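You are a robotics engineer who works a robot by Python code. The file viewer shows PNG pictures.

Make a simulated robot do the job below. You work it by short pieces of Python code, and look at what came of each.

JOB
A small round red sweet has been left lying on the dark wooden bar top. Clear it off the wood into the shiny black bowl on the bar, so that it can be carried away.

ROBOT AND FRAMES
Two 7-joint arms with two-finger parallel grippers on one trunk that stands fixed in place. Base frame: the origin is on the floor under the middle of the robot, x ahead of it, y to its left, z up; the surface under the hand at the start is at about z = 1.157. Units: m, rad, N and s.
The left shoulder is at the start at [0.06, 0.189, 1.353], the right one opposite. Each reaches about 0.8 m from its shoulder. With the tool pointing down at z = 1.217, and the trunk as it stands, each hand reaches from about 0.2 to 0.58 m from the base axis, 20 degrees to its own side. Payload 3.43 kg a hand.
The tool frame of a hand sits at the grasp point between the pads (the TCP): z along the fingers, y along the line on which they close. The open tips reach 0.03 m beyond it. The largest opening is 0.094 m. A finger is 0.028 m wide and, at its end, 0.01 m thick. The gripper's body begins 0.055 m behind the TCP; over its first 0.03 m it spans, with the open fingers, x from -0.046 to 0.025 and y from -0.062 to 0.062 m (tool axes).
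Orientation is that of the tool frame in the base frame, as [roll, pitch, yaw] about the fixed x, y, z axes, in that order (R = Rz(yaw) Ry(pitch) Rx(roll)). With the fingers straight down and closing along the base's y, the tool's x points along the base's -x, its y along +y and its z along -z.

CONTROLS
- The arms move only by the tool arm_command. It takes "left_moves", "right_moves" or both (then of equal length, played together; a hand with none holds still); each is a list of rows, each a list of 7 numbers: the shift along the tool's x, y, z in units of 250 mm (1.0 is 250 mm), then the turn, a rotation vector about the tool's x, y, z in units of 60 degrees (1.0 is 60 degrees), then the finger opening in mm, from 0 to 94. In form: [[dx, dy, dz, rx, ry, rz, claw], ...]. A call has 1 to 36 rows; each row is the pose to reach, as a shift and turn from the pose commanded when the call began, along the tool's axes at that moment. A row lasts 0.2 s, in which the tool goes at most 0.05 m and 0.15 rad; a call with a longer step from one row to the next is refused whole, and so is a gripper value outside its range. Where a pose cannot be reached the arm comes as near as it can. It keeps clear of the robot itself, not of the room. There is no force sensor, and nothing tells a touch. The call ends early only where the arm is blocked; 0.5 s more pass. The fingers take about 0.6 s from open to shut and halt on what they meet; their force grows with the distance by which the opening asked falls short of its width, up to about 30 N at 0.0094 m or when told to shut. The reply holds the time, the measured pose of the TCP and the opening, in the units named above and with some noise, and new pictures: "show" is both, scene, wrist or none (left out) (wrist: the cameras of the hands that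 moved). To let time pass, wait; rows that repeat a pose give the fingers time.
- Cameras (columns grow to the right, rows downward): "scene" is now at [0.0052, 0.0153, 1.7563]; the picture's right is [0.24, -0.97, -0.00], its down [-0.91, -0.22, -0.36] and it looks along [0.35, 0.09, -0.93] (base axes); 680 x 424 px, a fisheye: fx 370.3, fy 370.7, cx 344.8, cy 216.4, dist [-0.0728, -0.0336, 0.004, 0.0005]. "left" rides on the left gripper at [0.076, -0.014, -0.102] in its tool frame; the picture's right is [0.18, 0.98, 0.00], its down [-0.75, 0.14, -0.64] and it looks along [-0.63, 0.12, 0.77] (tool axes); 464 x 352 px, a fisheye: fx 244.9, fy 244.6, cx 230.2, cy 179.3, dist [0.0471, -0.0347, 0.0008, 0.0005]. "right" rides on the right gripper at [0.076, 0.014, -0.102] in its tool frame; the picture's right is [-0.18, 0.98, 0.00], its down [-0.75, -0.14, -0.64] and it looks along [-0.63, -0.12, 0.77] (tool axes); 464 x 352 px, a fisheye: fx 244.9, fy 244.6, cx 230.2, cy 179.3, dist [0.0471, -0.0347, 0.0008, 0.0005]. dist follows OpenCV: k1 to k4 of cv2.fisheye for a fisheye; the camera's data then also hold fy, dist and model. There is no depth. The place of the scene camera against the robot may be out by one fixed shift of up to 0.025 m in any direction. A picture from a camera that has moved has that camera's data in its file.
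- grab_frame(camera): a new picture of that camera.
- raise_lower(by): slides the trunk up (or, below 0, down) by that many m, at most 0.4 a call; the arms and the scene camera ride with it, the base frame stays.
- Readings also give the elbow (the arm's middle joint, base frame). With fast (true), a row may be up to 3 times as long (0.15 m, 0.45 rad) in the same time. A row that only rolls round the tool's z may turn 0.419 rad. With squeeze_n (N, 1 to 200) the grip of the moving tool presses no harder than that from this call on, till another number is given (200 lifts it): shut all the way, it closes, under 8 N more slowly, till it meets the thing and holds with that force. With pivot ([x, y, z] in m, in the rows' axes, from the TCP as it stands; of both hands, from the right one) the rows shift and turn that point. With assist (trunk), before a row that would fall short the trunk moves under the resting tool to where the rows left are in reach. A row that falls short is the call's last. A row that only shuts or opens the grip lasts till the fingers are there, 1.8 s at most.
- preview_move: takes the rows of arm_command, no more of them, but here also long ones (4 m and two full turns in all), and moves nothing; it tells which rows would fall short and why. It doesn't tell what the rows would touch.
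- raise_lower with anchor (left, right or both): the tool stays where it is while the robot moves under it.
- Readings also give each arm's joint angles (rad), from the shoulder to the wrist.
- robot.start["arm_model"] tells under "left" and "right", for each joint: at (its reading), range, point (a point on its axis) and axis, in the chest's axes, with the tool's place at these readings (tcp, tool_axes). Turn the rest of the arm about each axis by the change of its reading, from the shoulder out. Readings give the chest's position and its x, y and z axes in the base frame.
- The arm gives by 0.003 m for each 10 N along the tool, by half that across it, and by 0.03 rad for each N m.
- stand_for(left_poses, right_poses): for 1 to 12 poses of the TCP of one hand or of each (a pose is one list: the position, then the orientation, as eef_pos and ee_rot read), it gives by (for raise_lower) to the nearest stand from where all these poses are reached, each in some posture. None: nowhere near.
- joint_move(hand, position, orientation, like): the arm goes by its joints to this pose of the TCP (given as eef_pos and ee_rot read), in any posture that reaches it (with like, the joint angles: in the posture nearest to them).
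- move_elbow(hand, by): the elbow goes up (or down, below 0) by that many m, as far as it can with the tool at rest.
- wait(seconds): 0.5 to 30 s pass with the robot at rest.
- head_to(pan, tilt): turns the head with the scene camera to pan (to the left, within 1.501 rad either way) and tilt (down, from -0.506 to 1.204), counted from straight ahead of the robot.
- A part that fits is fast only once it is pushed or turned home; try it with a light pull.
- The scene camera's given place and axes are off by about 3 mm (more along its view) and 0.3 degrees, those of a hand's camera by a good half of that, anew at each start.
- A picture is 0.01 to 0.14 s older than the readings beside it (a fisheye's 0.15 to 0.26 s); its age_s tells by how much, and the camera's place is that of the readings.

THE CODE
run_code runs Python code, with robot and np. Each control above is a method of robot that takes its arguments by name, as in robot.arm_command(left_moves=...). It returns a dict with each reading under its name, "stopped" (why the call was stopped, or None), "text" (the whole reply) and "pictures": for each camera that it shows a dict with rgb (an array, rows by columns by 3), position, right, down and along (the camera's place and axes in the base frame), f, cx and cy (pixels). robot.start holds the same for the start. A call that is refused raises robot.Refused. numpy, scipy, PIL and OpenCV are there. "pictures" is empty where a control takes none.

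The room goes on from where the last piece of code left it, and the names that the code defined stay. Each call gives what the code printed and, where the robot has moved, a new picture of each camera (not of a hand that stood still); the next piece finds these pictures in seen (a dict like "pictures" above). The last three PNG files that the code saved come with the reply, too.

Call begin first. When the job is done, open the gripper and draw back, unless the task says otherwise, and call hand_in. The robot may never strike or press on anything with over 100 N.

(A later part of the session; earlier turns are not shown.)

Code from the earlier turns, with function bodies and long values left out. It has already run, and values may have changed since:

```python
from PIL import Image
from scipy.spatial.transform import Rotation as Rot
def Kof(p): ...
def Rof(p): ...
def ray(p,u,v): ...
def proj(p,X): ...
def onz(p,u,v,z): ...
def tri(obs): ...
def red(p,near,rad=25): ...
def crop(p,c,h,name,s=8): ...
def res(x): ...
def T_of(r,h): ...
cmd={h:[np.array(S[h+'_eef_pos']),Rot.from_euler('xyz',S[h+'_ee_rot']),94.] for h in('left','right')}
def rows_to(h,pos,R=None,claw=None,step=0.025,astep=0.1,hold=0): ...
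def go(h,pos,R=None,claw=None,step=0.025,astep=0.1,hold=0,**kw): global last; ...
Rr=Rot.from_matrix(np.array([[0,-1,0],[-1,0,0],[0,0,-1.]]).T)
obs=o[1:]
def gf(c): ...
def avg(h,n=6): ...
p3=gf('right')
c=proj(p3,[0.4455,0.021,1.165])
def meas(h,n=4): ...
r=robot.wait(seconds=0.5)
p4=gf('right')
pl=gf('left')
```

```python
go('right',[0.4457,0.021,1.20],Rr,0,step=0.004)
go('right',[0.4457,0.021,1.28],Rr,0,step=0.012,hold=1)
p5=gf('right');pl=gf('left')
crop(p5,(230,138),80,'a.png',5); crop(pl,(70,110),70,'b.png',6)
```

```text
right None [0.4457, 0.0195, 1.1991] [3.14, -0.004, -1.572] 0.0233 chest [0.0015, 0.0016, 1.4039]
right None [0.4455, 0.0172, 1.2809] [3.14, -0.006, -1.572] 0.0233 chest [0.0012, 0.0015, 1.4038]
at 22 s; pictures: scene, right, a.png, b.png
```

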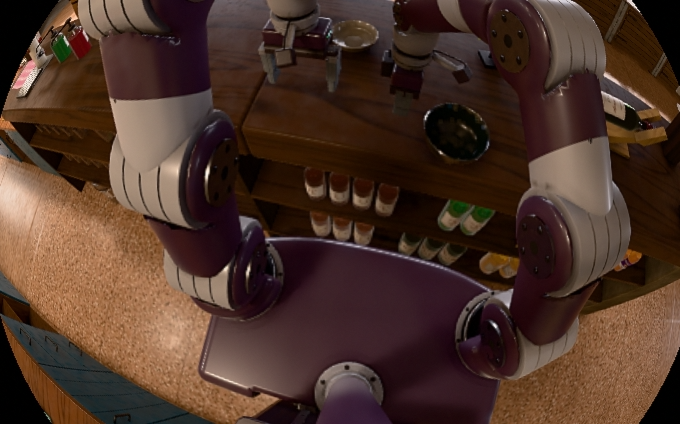

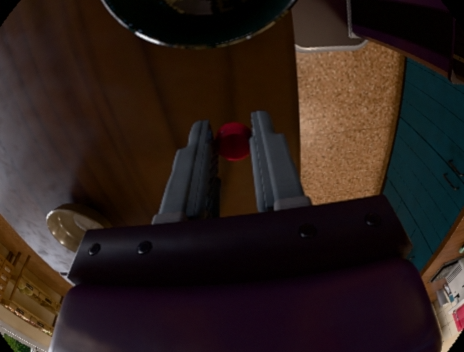

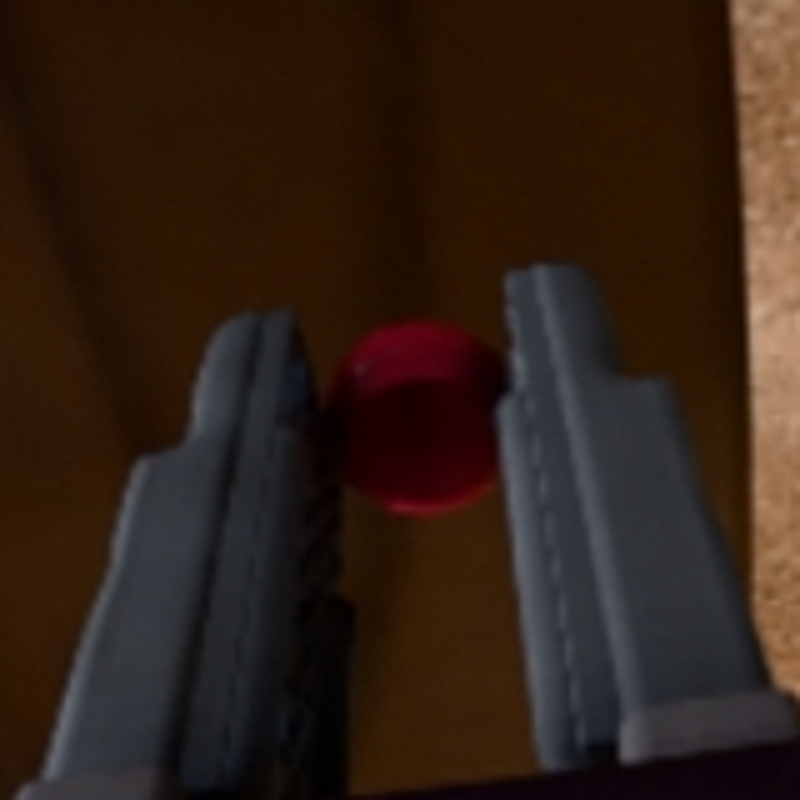

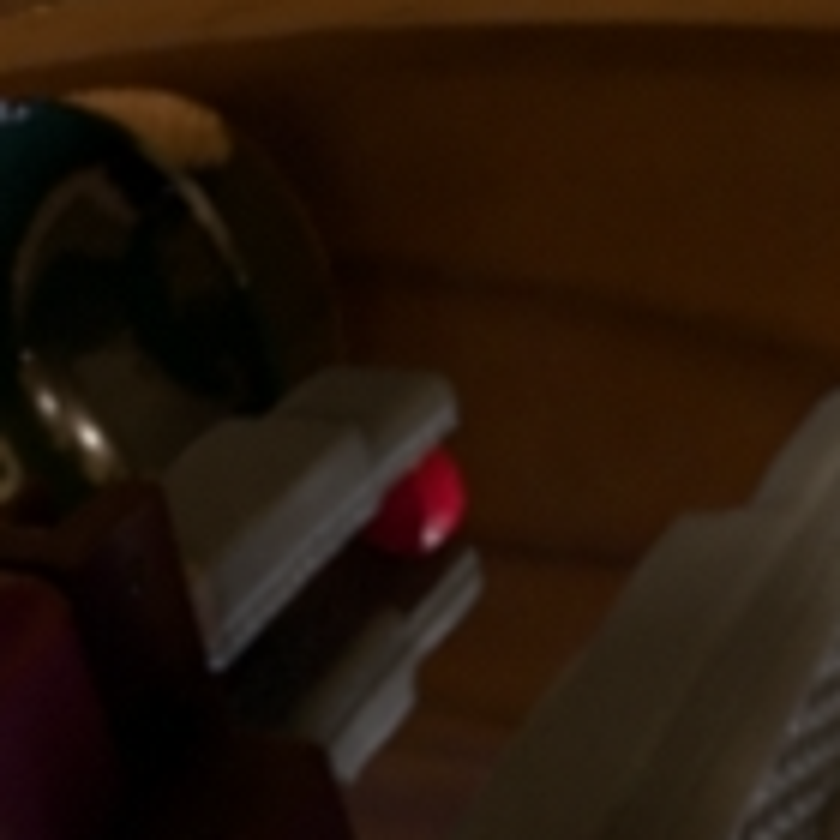

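```python
go('right',[0.4425,-0.095,1.28],Rr,0,step=0.012,hold=1)
p6=gf('right');pl=gf('left')
from PIL import ImageDraw
def ov(p,name,s=2):
    im=Image.fromarray(np.clip((p['rgb']/255.)**0.7*255,0,255).astype('uint8')).resize((p['rgb'].shape[1]*s,p['rgb'].shape[0]*s),Image.BICUBIC);d=ImageDraw.Draw(im)
    for a in np.linspace(0,2*np.pi,40):
        u=(proj(p,[0.4417+0.068*np.cos(a),-0.0974+0.068*np.sin(a),1.2195])+.5)*s; d.ellipse([u[0]-1.5,u[1]-1.5,u[0]+1.5,u[1]+1.5],fill=(0,255,255))
    u=(proj(p,[0.4417,-0.0974,1.165])+.5)*s; d.ellipse([u[0]-2,u[1]-2,u[0]+2,u[1]+2],fill=(255,255,0))
    im.save(name)
ov(p6,'a.png');ov(pl,'b.png')
```

```text
right None [0.4413, -0.0968, 1.2808] [3.14, -0.004, -1.572] 0.0233 chest [0.0013, 0.0012, 1.4038]
at 25 s; pictures: scene, right, a.png, b.png
```

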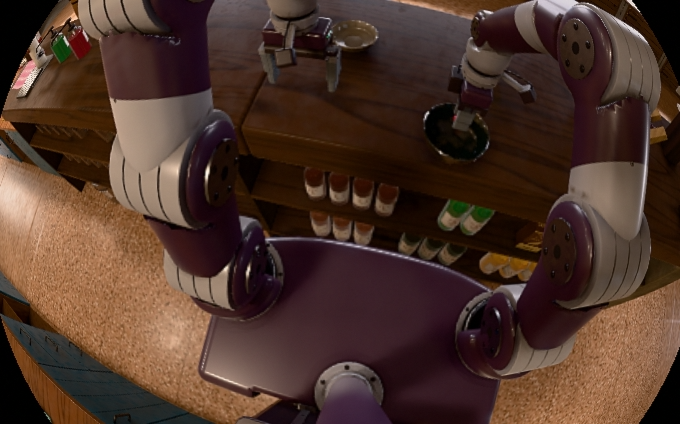

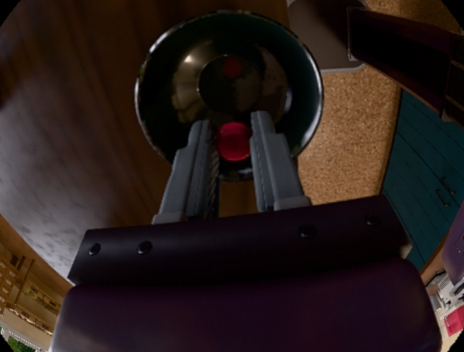

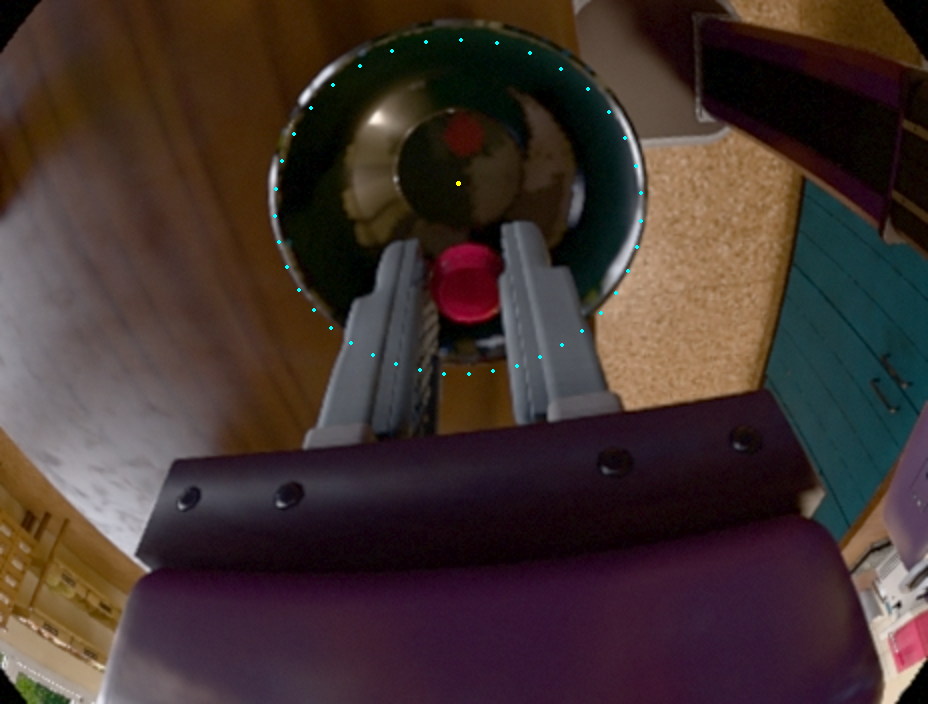

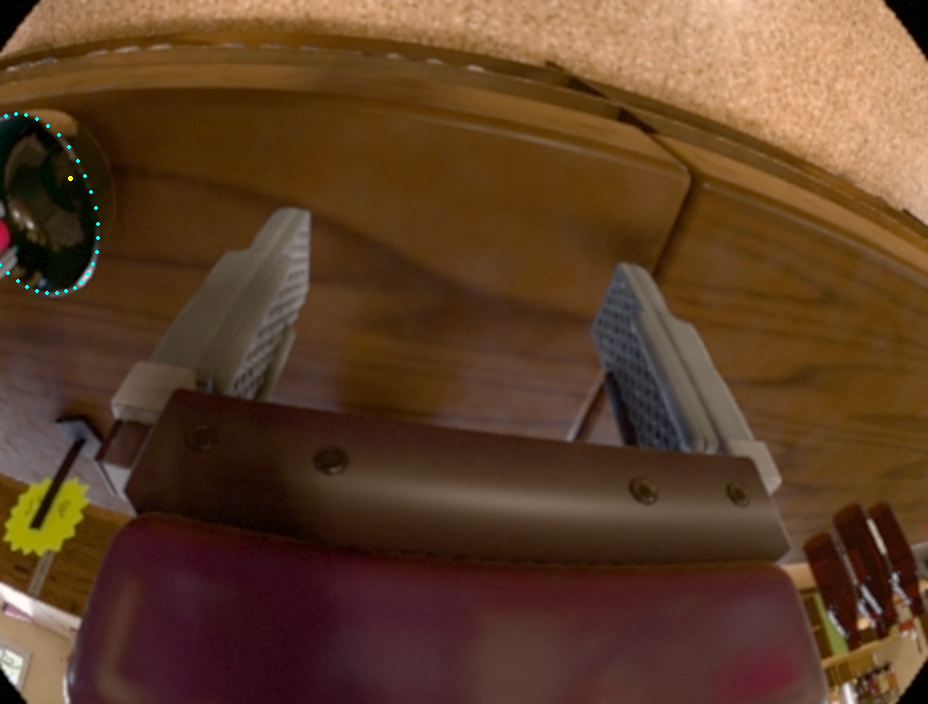

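```python
zs=last['right_eef_pos'][2]-0.0255
X=onz(p6,233.5,141.5,zs); d=ray(p6,231.2,66.7); t=(X[1]-p6['position'][1])/d[1]; Xm=p6['position']+t*d
print(X,Xm,(X[2]+Xm[2])/2, onz(p6,230,83.5,1.165),onz(p6,199,87,1.165))
go('right',[0.4425,-0.1005,1.28],Rr,0,step=0.012)
go('right',[0.4425,-0.1005,1.21],Rr,0,step=0.01,hold=1)
p7=gf('right');ov(p7,'a.png')
```

```text
[ 0.43876661 -0.09656348  1.2553    ] [ 0.43917281 -0.09656348  1.06566222] 1.1604811110503617 [ 0.43928141 -0.10475605  1.165     ] [ 0.46760208 -0.10708773  1.165     ]
right None [0.4408, -0.1015, 1.2817] [3.14, -0.006, -1.572] 0.0233 chest [0.0021, 0.0003, 1.4025]
right None [0.4417, -0.1033, 1.2089] [-3.141, -0.002, -1.573] 0.0233 chest [0.0025, 0.0003, 1.4025]
at 28 s; pictures: scene, right, a.png
```

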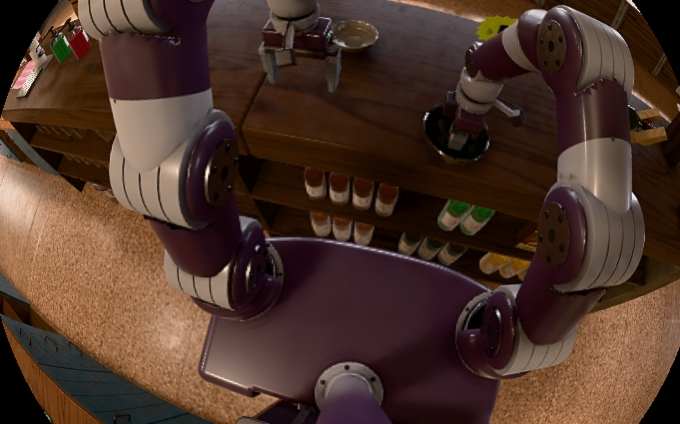

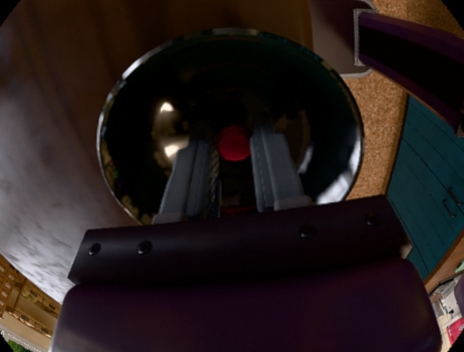

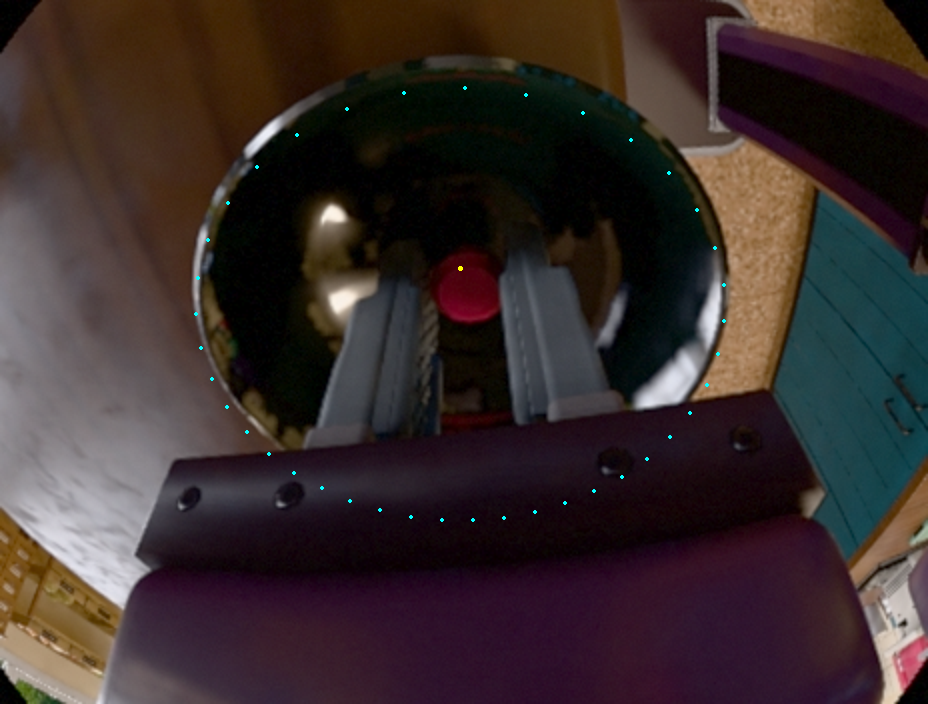

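```python
go('right',[0.4415,-0.1015,1.196],Rr,0,step=0.004,hold=1)
go('right',cmd['right'][0],Rr,33,hold=4)
p7=gf('right');ov(p7,'a.png')
```

```text
right None [0.44, -0.1034, 1.1952] [-3.139, -0.002, -1.573] 0.0233 chest [0.0023, 0.0004, 1.4025]
right None [0.4404, -0.1032, 1.1955] [-3.141, -0.002, -1.573] 0.0333 chest [0.0024, 0.0004, 1.4025]
at 31 s; pictures: scene, right, a.png
```

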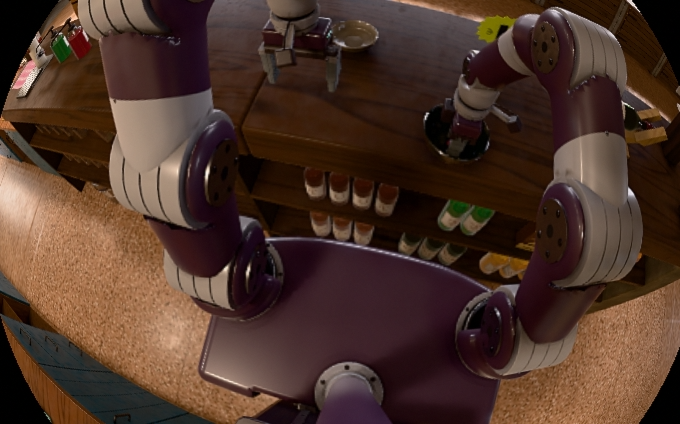

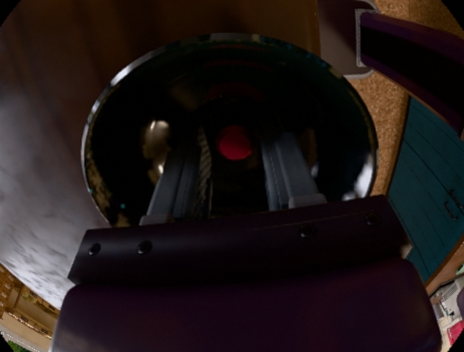

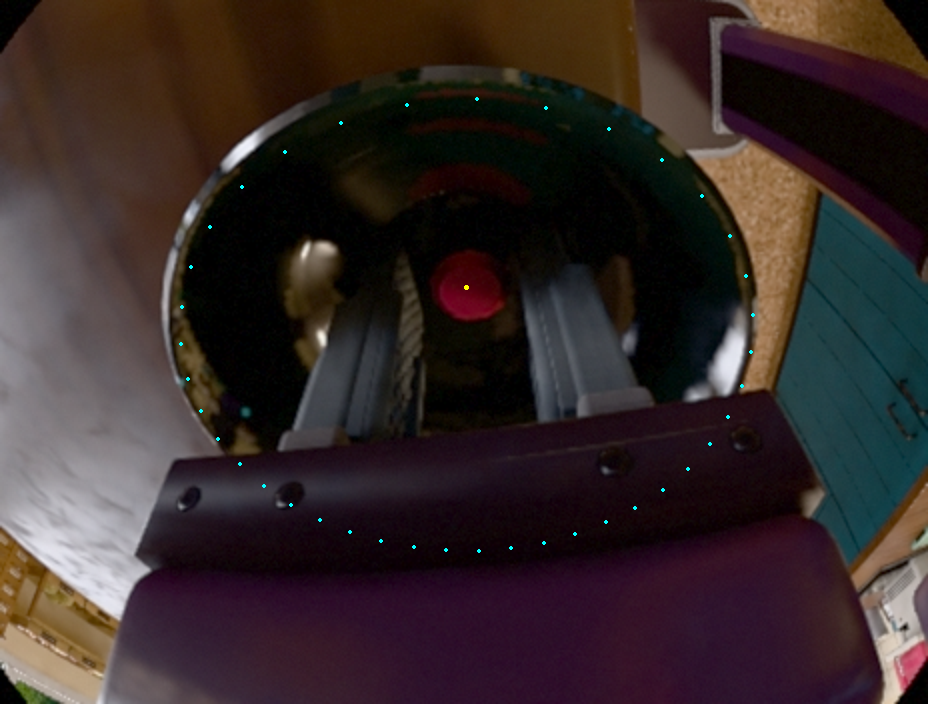

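```python
go('right',[0.4415,-0.1015,1.30],Rr,33,step=0.012,hold=1)
go('right',cmd['right'][0],Rr,94,hold=2,squeeze_n=200)
p8=gf('right');ov(p8,'a.png')
R0=Rot.from_euler('xyz',[np.pi,0,np.pi])
go('right',[0.385,-0.20,1.35],R0,94,step=0.02)
robot.wait(seconds=2)
ps=gf('scene');crop(ps,(440,125),65,'b.png',6); crop(gf('right'),(320,110),80,'c.png',5)
```

```text
right None [0.4401, -0.1039, 1.3013] [-3.141, -0.002, -1.573] 0.0332 chest [0.0021, 0.0004, 1.4025]
right None [0.4401, -0.104, 1.301] [3.14, -0.002, -1.573] 0.0938 chest [0.002, 0.0003, 1.4025]
right None [0.3846, -0.2033, 1.3506] [3.139, 0.002, 3.141] 0.0938 chest [0.0006, -0.0008, 1.4023]
at 40 s; pictures: scene, right, a.png, b.png, c.png
```

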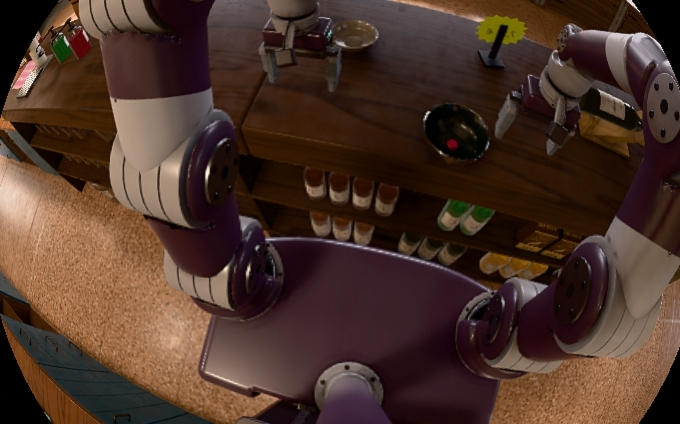

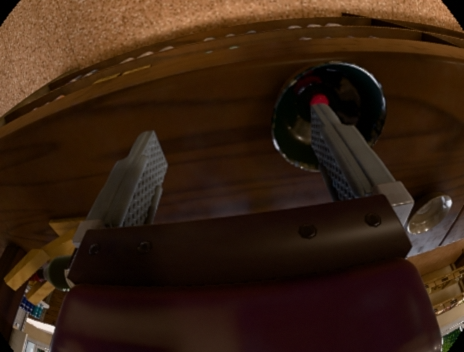

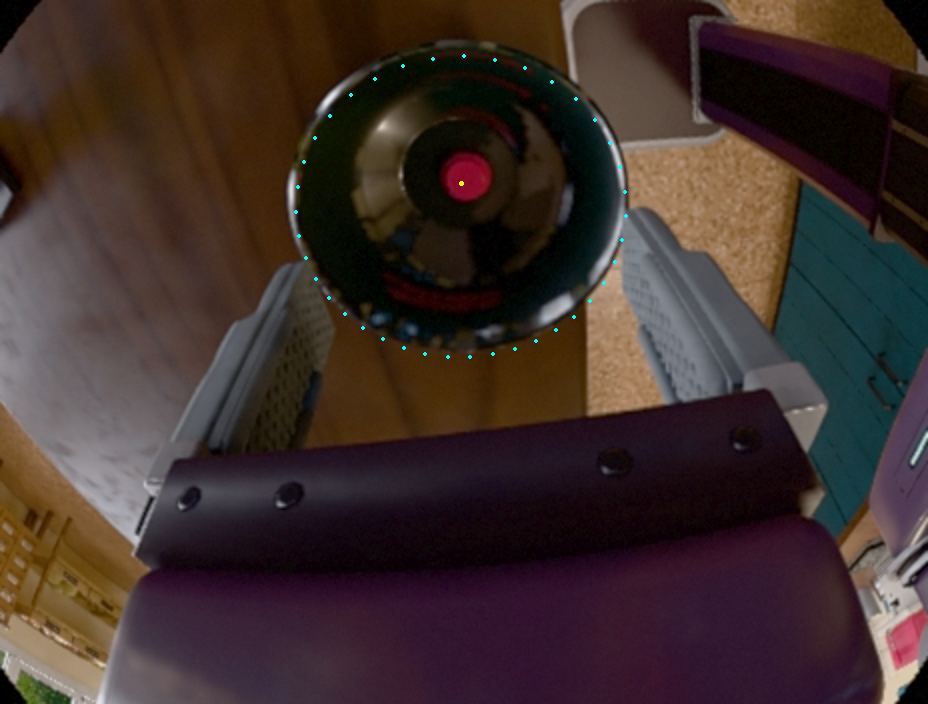

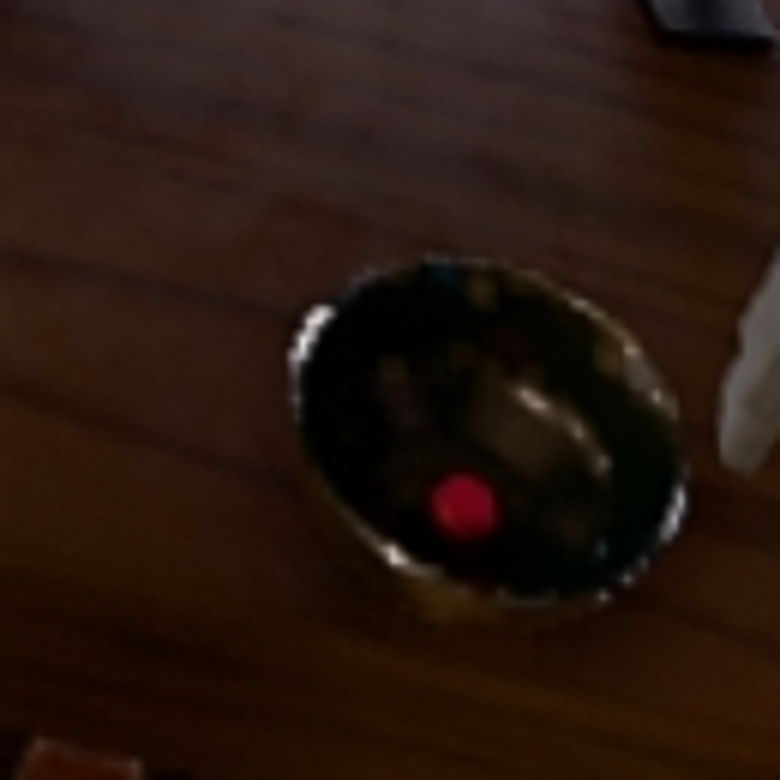

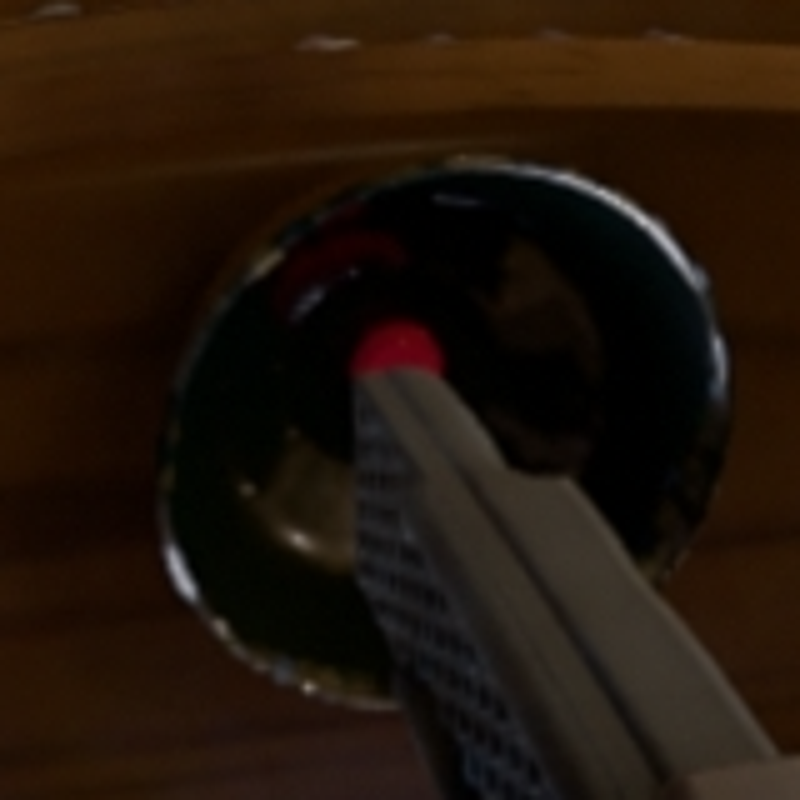

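Request:
hand_in()

```text
Handed in.
```

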